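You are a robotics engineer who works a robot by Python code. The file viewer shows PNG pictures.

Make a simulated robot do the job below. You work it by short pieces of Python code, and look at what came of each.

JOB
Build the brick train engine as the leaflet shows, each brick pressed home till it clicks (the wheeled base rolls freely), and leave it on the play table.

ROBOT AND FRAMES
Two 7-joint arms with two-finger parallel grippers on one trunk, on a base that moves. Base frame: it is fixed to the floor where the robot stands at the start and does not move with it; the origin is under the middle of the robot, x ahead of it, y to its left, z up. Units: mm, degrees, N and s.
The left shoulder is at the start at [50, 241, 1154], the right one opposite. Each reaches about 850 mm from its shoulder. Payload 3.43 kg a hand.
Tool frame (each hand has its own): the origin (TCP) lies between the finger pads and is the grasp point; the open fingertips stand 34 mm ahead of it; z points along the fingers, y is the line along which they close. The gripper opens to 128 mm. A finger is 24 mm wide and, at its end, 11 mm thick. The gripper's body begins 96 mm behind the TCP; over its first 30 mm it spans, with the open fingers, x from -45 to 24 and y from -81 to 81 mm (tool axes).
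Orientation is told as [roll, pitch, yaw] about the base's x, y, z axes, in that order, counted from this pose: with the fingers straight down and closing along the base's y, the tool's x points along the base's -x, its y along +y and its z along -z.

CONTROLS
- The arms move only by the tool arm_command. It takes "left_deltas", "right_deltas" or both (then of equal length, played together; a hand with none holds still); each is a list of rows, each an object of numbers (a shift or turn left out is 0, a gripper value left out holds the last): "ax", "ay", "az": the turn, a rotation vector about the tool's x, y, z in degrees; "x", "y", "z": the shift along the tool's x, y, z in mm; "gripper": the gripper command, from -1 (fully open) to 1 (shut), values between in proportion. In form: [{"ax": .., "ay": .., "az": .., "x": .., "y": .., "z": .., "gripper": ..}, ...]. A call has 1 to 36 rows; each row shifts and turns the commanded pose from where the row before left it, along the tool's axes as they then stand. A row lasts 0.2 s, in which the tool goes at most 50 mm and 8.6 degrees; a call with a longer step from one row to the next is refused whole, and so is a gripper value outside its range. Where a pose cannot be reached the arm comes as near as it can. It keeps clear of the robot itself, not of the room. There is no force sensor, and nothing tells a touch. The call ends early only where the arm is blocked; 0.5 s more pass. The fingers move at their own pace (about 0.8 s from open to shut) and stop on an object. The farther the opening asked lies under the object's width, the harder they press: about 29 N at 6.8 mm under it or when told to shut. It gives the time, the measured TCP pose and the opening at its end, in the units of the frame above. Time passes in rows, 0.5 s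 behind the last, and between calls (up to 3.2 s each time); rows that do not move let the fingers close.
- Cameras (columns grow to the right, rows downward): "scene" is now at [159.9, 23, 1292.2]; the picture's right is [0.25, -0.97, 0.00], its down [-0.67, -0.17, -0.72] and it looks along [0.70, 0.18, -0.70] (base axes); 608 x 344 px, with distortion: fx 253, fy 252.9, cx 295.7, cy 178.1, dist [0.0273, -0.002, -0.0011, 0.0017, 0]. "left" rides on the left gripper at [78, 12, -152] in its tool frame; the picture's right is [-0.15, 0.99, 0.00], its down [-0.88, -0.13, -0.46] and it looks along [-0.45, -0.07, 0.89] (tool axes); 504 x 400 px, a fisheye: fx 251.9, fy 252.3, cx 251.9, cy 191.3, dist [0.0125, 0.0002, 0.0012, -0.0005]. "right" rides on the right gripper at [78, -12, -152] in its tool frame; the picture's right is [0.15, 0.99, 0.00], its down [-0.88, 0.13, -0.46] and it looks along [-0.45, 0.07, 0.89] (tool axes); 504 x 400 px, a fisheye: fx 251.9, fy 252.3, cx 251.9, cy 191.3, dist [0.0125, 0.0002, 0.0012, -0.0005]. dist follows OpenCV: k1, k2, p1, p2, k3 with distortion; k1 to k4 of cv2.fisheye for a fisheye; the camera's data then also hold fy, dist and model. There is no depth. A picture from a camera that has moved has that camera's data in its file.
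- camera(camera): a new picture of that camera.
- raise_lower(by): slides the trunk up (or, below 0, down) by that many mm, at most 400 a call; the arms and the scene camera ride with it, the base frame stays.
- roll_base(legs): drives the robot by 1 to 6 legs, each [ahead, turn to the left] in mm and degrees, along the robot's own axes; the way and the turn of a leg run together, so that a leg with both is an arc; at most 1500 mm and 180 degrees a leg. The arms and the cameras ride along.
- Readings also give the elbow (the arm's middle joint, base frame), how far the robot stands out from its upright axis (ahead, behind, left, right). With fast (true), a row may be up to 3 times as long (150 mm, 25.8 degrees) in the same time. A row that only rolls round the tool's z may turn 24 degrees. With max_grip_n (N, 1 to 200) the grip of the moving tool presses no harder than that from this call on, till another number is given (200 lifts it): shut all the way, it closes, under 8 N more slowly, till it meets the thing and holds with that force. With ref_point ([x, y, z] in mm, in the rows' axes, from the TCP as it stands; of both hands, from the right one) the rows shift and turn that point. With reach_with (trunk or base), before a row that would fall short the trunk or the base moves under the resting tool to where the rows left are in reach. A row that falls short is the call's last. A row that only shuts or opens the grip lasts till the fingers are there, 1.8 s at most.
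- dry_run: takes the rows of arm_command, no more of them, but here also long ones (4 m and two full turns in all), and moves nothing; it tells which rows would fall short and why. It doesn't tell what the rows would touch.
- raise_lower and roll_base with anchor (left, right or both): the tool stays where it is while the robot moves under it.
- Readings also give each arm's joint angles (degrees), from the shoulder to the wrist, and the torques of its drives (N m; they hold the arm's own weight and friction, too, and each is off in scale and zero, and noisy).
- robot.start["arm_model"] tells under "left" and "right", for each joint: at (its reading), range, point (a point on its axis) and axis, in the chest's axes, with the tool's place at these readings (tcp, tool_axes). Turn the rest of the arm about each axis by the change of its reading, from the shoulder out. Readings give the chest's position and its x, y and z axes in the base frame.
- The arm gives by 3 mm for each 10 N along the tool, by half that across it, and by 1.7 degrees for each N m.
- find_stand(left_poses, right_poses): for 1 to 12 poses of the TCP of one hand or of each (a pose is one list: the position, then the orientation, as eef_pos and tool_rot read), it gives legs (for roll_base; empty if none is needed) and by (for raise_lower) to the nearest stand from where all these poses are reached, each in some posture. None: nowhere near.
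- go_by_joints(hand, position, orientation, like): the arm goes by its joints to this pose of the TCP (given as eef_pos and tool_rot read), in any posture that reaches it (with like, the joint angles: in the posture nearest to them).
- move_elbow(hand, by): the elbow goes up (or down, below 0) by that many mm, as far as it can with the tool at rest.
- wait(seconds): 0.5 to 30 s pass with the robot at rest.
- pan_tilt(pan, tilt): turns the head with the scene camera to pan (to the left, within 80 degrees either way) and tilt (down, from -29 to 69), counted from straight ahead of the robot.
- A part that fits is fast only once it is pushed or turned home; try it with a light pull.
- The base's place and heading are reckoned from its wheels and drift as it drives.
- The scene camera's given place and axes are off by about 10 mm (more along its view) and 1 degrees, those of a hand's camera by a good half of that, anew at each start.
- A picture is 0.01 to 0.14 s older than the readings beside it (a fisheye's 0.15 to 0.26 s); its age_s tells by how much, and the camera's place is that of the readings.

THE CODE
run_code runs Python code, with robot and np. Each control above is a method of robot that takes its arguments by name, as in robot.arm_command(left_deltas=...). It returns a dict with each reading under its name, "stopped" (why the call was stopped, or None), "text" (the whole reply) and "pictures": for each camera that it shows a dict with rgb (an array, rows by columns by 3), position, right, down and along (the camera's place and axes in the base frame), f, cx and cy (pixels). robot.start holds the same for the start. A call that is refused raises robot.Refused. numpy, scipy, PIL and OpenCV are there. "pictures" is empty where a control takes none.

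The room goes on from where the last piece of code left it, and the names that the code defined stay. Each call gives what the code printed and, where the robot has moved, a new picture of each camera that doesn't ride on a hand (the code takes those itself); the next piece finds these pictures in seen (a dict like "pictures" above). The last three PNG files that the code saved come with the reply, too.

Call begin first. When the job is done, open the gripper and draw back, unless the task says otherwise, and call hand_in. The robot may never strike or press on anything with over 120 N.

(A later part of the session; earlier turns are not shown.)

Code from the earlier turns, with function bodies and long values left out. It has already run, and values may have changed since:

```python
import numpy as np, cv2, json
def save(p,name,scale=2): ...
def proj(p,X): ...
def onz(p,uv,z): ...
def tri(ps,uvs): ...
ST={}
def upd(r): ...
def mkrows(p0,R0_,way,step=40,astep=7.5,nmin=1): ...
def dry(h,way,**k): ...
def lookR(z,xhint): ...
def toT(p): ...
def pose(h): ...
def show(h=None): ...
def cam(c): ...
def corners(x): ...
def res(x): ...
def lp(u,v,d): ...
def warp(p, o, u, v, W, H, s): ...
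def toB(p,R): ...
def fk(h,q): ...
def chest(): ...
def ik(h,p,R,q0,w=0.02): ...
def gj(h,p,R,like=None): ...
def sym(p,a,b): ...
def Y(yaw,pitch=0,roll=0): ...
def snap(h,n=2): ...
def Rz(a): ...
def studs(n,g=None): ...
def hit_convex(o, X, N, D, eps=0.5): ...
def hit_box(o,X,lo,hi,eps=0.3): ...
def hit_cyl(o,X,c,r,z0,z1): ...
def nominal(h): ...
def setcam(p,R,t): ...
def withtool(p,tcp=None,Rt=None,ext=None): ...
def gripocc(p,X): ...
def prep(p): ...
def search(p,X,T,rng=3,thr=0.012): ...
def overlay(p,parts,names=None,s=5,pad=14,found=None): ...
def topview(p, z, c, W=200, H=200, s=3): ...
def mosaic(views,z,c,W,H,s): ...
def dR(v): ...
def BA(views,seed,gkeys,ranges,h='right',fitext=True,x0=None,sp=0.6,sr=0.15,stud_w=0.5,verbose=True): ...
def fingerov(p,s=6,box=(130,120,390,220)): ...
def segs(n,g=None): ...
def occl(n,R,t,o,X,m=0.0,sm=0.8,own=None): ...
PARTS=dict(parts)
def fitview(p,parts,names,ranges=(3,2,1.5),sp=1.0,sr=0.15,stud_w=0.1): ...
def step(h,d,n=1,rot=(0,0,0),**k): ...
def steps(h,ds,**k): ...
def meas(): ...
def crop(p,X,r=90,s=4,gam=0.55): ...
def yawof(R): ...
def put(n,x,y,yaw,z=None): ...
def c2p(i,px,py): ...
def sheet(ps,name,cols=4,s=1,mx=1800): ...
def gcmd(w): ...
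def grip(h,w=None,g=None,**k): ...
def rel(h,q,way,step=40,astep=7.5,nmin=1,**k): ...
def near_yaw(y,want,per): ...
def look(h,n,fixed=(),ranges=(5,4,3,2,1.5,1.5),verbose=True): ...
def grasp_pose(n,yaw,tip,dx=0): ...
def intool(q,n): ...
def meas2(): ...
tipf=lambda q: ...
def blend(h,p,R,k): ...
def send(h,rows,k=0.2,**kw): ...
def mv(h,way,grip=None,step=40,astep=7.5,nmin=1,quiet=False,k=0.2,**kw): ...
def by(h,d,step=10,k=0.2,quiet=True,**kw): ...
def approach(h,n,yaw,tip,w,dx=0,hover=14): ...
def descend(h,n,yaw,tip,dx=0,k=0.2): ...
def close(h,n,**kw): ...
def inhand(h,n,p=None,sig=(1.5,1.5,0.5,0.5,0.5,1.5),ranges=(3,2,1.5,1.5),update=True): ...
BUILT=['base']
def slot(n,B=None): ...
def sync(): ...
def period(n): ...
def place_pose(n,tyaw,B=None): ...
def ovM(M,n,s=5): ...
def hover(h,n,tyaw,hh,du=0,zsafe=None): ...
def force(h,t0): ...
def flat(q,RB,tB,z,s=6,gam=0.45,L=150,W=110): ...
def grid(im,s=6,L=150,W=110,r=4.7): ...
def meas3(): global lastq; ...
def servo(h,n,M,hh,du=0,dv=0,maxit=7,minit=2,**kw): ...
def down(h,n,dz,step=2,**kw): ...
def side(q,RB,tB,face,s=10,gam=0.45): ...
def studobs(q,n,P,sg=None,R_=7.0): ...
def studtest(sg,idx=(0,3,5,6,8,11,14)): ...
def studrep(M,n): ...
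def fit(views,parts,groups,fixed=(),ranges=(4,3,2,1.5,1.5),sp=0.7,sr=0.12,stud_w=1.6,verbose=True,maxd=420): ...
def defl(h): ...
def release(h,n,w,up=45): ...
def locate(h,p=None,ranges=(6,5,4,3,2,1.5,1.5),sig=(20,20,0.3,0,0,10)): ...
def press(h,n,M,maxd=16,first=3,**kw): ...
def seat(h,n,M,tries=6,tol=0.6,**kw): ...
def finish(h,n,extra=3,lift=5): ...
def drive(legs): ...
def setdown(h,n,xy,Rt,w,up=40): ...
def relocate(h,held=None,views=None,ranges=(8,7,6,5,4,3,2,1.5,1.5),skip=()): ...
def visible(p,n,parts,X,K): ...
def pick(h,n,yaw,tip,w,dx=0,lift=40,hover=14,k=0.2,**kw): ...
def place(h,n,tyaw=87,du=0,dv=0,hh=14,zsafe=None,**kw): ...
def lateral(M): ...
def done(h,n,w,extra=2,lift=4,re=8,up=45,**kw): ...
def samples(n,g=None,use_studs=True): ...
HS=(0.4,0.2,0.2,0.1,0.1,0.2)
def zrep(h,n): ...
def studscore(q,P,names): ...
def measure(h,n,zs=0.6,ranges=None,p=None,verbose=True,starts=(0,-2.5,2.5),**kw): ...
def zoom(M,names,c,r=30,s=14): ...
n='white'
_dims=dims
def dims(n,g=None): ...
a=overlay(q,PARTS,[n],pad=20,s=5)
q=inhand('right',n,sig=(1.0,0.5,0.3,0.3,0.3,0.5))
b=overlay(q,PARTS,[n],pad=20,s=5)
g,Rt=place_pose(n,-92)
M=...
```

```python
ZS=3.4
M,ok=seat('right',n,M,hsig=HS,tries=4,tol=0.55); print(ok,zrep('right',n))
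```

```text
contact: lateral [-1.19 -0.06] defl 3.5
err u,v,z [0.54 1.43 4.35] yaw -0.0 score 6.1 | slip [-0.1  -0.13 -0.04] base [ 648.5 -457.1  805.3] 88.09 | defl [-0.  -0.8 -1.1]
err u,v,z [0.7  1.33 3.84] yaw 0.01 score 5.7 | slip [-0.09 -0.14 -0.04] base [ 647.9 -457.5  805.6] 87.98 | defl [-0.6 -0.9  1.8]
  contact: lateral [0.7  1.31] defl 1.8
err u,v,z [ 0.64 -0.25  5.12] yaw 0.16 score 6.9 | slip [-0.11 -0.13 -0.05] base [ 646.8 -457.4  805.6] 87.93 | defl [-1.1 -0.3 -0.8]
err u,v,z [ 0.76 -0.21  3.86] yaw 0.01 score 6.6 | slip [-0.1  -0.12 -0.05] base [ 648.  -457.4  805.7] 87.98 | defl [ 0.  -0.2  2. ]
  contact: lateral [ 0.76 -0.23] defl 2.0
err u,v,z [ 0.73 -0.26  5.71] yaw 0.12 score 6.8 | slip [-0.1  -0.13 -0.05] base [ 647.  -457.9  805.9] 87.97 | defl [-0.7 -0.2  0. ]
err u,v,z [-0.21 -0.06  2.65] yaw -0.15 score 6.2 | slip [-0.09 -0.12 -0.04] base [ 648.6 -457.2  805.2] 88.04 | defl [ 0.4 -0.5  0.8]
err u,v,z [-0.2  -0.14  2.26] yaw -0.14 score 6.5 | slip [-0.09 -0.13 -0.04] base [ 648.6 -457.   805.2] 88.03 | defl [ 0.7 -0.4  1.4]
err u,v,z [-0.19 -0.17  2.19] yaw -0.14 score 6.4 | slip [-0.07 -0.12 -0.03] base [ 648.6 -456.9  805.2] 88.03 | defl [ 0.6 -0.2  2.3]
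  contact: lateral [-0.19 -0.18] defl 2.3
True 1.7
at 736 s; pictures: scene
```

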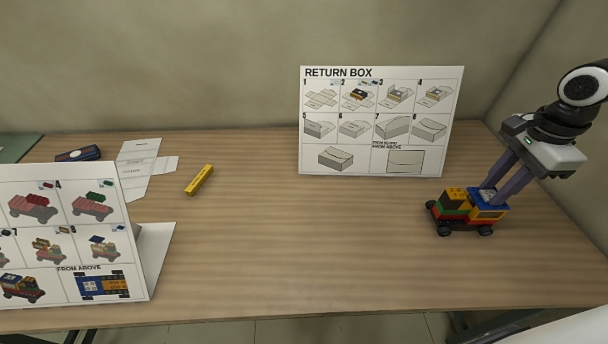

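```python
HS3=(0.4,0.2,1.0,0.1,0.1,0.2)
for i in range(3):
    M=down('right',n,2,hsig=HS3); print('    z by reading',zrep('right',n))
by('right',(0,0,defl('right')[2]+0.3),step=3,k=0); M=measure('right',n,hsig=HS3)
grip('right',44); by('right',(0,0,25),step=8)
p=snap('right'); sync(); P0=dict(PARTS); P0['white']=slot('white')
P,vs=fit([p],P0,[(BUILT,(10,10,0.6,0.15,0.15,5)),(['white'],(5,5,2,1,1,5))],sp=0,sr=0); 
print('white vs slot',(P['base'][0].T@(P['white'][1]-slot('white',P['base'])[1])).round(2)); PARTS['base']=P['base']; sync()
sheet([ovM(M,n),overlay(vs[0],P,BUILT+['white'])],'a.png')
```

```text
err u,v,z [-0.12 -0.14  2.15] yaw -0.14 score 6.6 | slip [-0.04 -0.14 -0.38] base [ 647.4 -456.7  805.8] 88.02 | defl [-0.6  0.1  4.5]
    z by reading 1.9
err u,v,z [-0.12 -0.09  2.22] yaw -0.15 score 6.8 | slip [-0.04 -0.19 -0.45] base [ 647.5 -456.3  805.8] 88.04 | defl [-0.5  0.5  6.5]
    z by reading 1.9
err u,v,z [-0.12 -0.04  2.23] yaw -0.18 score 6.9 | slip [-0.05 -0.2  -0.44] base [ 647.5 -456.7  805.8] 88.17 | defl [-0.6  0.1  8.5]
    z by reading 1.9
err u,v,z [-0.13 -0.07  2.04] yaw -0.16 score 7.0 | slip [-0.05 -0.2  -0.45] base [ 647.2 -456.9  805.5] 88.25 | defl [-0.7 -0.2 -0.8]
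  base [ 647.07 -457.15  805.54] [ 2.400e-01 -7.000e-02  8.814e+01] d [-0.09 -0.23 -0.06  0.08  0.23 -0.1 ] med 0.27
  white [ 646.39 -489.91  876.76] [-0.12 -0.38 88.36] d [ 0.2  -1.    1.16  0.37 -0.14  0.11] med 0.2
white vs slot [-0.68 -0.08  1.26]
at 742 s; pictures: scene, a.png
```

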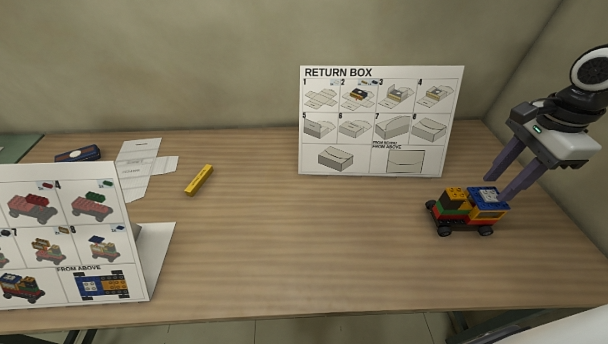

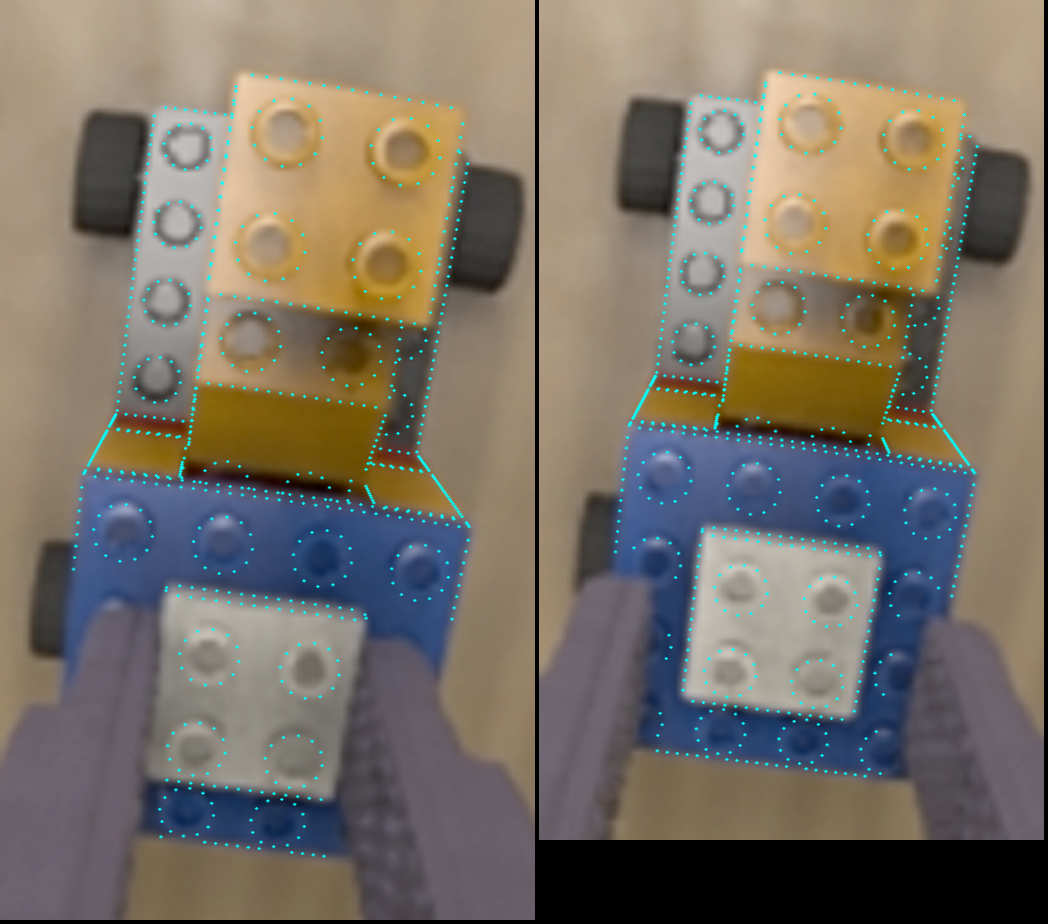

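```python
grip('right',5)
Rs,ts=slot('white'); Rt=Y(-92)
mv('right',(ts+[0,0,6.4+4.5+2.5+34+6],Rt),step=6)
def wcheck():
    p=snap('right'); sync(); P0=dict(PARTS); P0['white']=slot('white')
    P,vs=fit([p],P0,[(BUILT,(10,10,0.6,0.15,0.15,5))],sp=0,sr=0,verbose=False); PARTS['base']=P['base']; sync()
    Rs,ts=slot('white',P['base']); e=P['base'][0].T@(p['tcp']+p['Rt'][:,2]*34-ts); print('tips vs slot',e.round(2),'stud top would be 10.9 | defl',defl('right').round(1)); return vs[0],P
q,P=wcheck(); t0=np.array(ST['right_joint torques'])
for i in range(9):
    by('right',(0,0,-2),step=2,k=0); q,P=wcheck(); print('     F',force('right',t0).round(1))
    if defl('right')[2]>8.5: break
sheet([overlay(q,P,BUILT)],'a.png')
```

```text
right [ 646.1 -490.   928.8] [  0.1   0.1 -92.1] w 5.6 el [ 362. -571. 1222.] q [61, 96, -72, 98, 91, -78, 112] chest 1212
tips vs slot [-0.7   0.7  18.91] stud top would be 10.9 | defl [-0.1 -0.7 -0.2]
tips vs slot [-0.85  0.73 16.39] stud top would be 10.9 | defl [-0.8 -0.3 -0.8]
     F [ 1.5  0.4 -2.2]
tips vs slot [-0.74 -0.3  13.54] stud top would be 10.9 | defl [ 1.9 -1.3 -2.4]
     F [ 0.1 -0.1  0.1]
tips vs slot [-0.74 -0.23 13.42] stud top would be 10.9 | defl [ 1.3 -0.8  0.5]
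     F [ 1.   0.6 -3.4]
tips vs slot [-0.73 -0.24 13.41] stud top would be 10.9 | defl [ 1.2 -0.5  2.5]
     F [ 1.8  0.4 -7.6]
tips vs slot [-0.72 -0.2  12.44] stud top would be 10.9 | defl [ 1.6 -0.8  3.1]
     F [  2.7   0.5 -11.1]
tips vs slot [-0.74 -0.23 10.56] stud top would be 10.9 | defl [ 0.9 -0.2  3. ]
     F [  2.8   0.2 -10.7]
tips vs slot [-0.73 -0.21 10.54] stud top would be 10.9 | defl [ 0.9 -0.6  5. ]
     F [  3.1  -0.1 -13.3]
tips vs slot [-0.74 -0.28 10.53] stud top would be 10.9 | defl [ 0.8 -0.7  7. ]
     F [  0.2   0.7 -15.7]
tips vs slot [-0.74 -0.22 10.47] stud top would be 10.9 | defl [0.8 0.4 8.9]
     F [  2.2   0.2 -21.8]
at 753 s; pictures: scene, a.png
```

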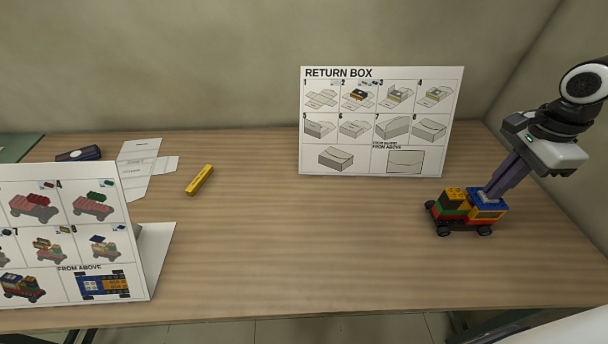

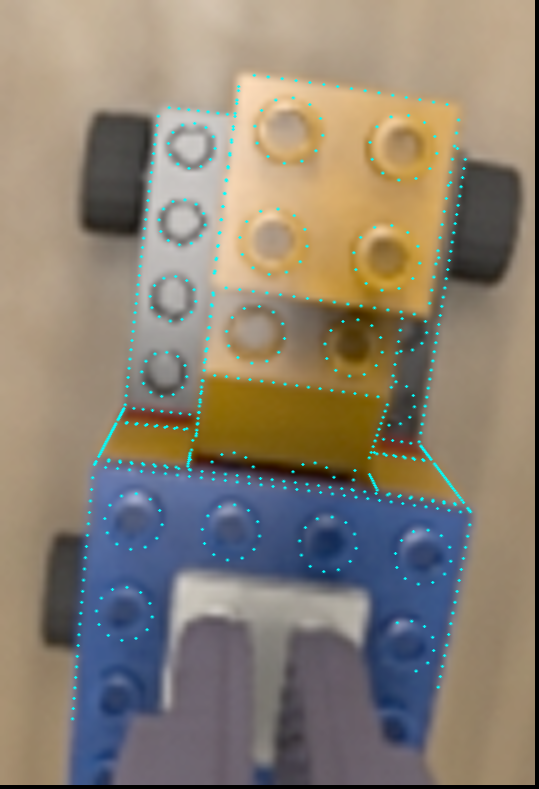

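```python
by('right',(0,0,defl('right')[2]),step=3,k=0); by('right',(0,0,45),step=10); BUILT.append('white'); sync()
grip('right',110); q,P=locate('right'); FV=[q]
way=[([600,-460,985],Y(-40)),([570,-460,960],Y(0,-25)),([552,-457,890],Y(0,-50))]
r=dry('right',way)
if 'every row' in r['text']:
    mv('right',way); p=snap('right',4); q2,P2=locate('right',p); FV.append(q2); print(fit.med)
    RB,tB=P2['base']
    def sidev(q,RB,tB,y,sg,s=8): return (255*(warp(q,tB+RB@np.array([sg*80,y,110]),-sg*RB[:,0],[0,0,-1],160,140,s)/255.)**0.75).astype(np.uint8)
    sheet([sidev(q2,RB,tB,24,1),np.ascontiguousarray(np.rot90(crop(q,P['base'][1]+[0,0,70],90,5,0.8),1))],'a.png')
```

```text
base [ 648.52 -456.29  805.68] [ 0.    0.   88.21] d [ 0.87 -0.18  0.08  0.    0.   -0.04] med 0.25
18 every row is in reach
right [ 551.3 -455.8  888.6] [ -0.3 -49.9  -0.1] w 110.0 el [ 114. -532. 1175.] q [96, 142, -136, 136, 11, -24, 55] chest 1213
  base [ 647.27 -457.53  805.57] [ 0.    0.   86.79] d [-1.25 -1.24 -0.03  0.    0.   -1.42] med 0.38
{'base': 0.38, 'red1': 0.3, 'red2': 0.59, 'red3': 0.29, 'green': 0.54, 'blk2': 0.2, 'slope': 0.71, 'blk1': 0.38, 'oplate': 0.37, 'win1': 0.62, 'blue': 0.28, 'white': 0.61}
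at 762 s; pictures: scene, a.png
```

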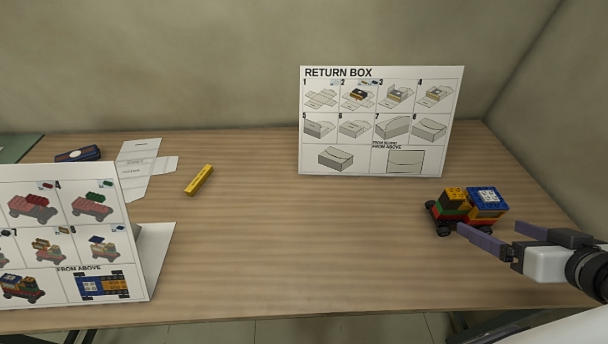

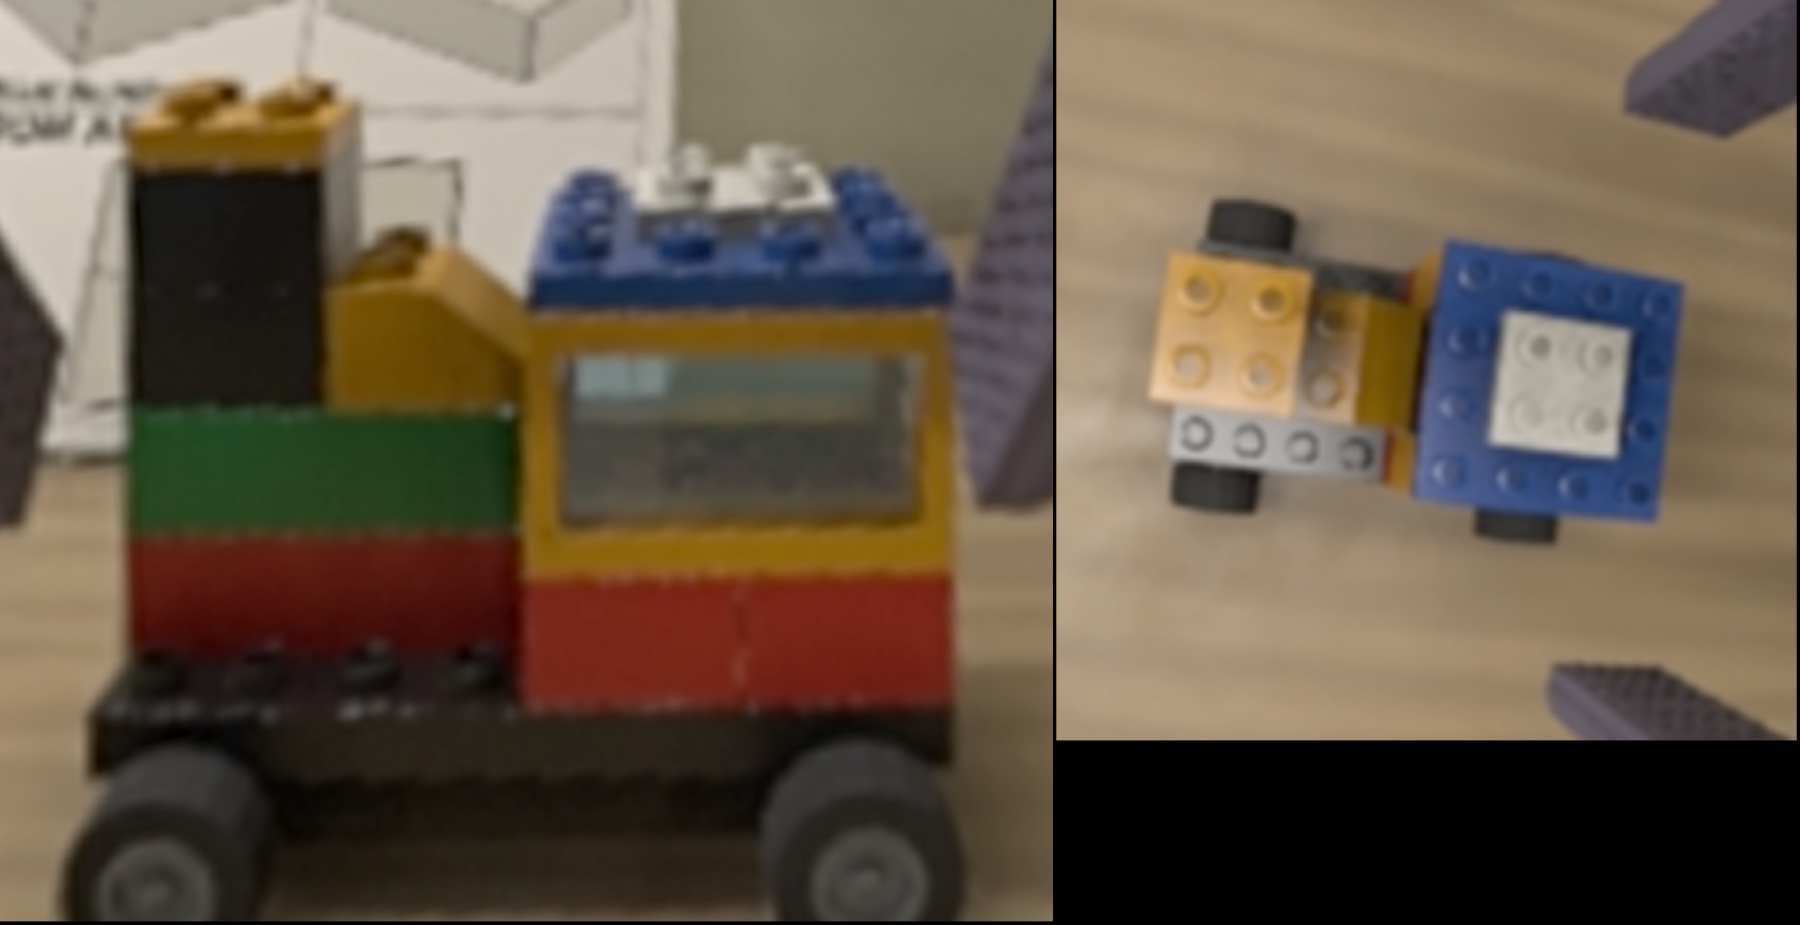

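```python
mv('right',[([535,-457,940],Y(0,-45)),([555,-440,1010],Y(0,-15)),([560,-380,1060],Y(0))],grip=-1)
upd(robot.pan_tilt(pan=-25,tilt=45)); A=cam('scene'); upd(robot.wait(seconds=6)); B=cam('scene')
print(np.abs(A['rgb'].astype(int)-B['rgb']).mean()); show(); save(B,'a.png',3)
upd(robot.pan_tilt(pan=10,tilt=42)); save(cam('scene'),'b.png',2)
```

```text
right [ 558.8 -381.9 1057.3] [ 0.1  0.2 -0.1] w 127.9 el [ 313. -517. 1401.] q [17, 129, -24, 125, 121, -67, 32] chest 1214
0.8604475851693186
left [ 311.7  371.  1129.2] [-0.2  0.2 17. ] w 127.8 el [  66.  489. 1233.] q [123, 87, -89, 129, 114, -114, 47] chest 1214
right [ 558.8 -381.9 1057.4] [ 0.1  0.2 -0.1] w 127.9 el [ 313. -517. 1401.] q [17, 129, -24, 125, 121, -67, 32] chest 1214
at 773 s; pictures: scene, a.png, b.png
```

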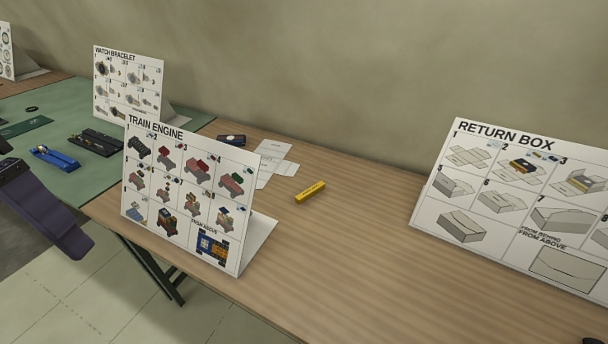

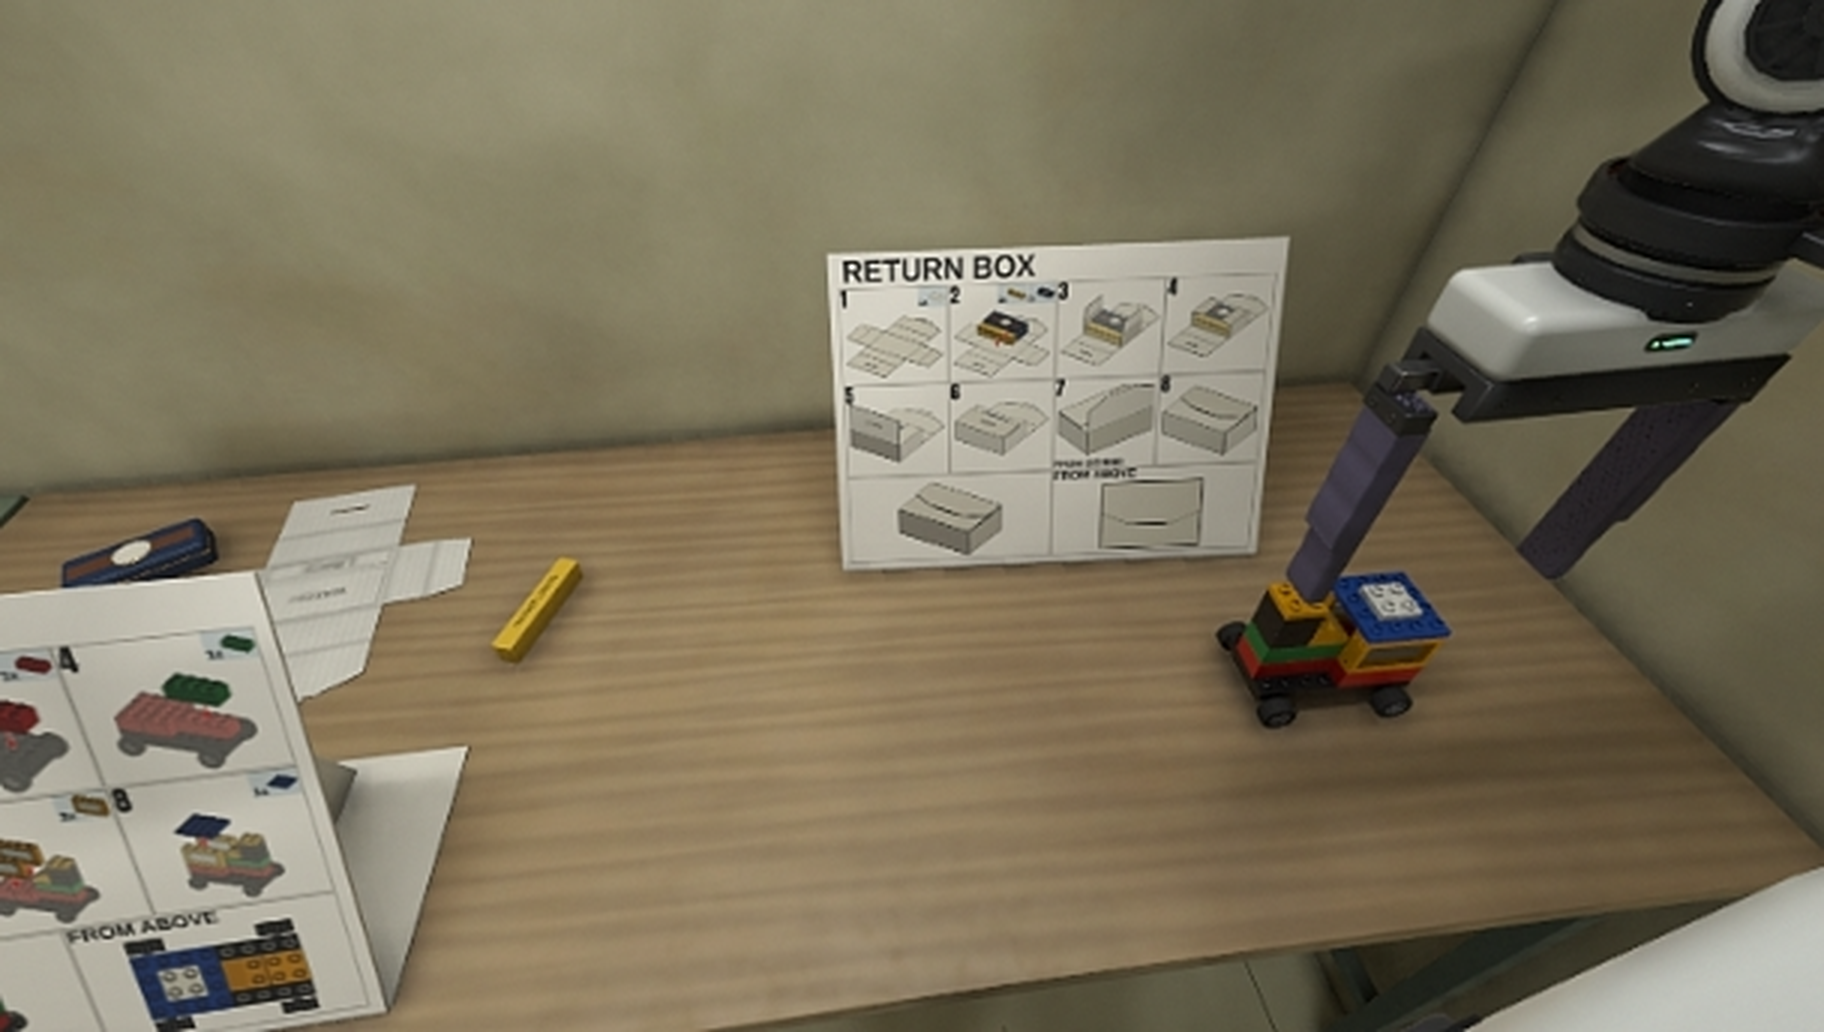

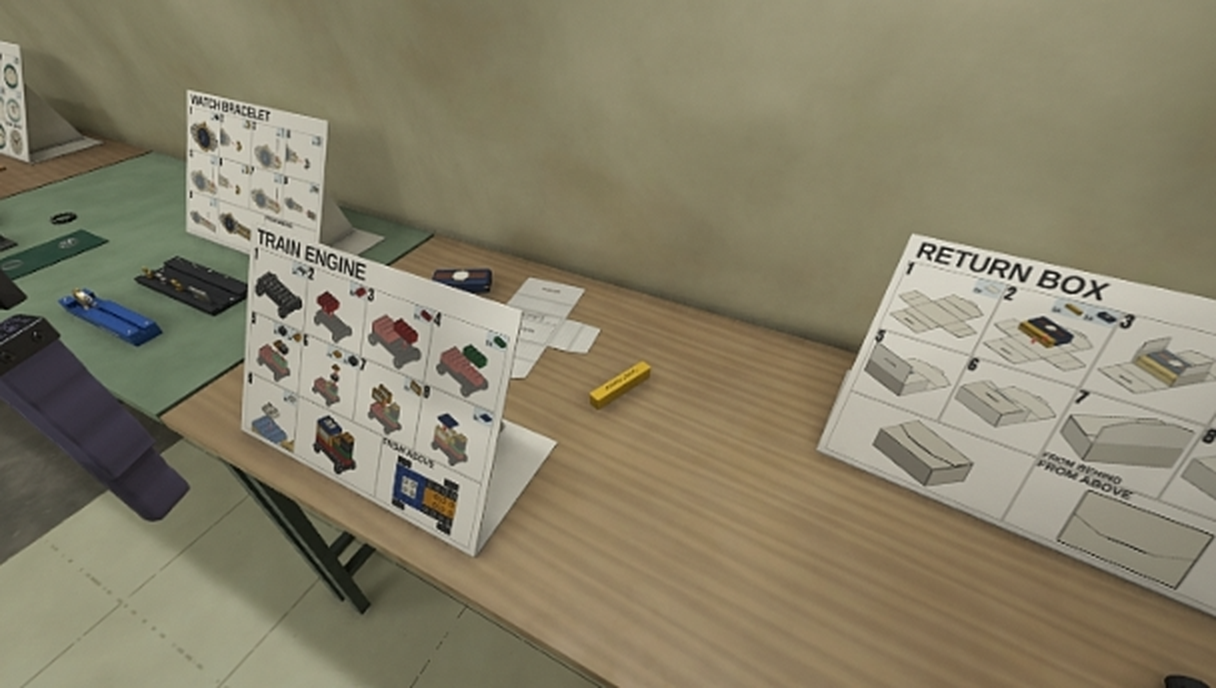

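Request:
hand_in()

```text
Handed in.
```

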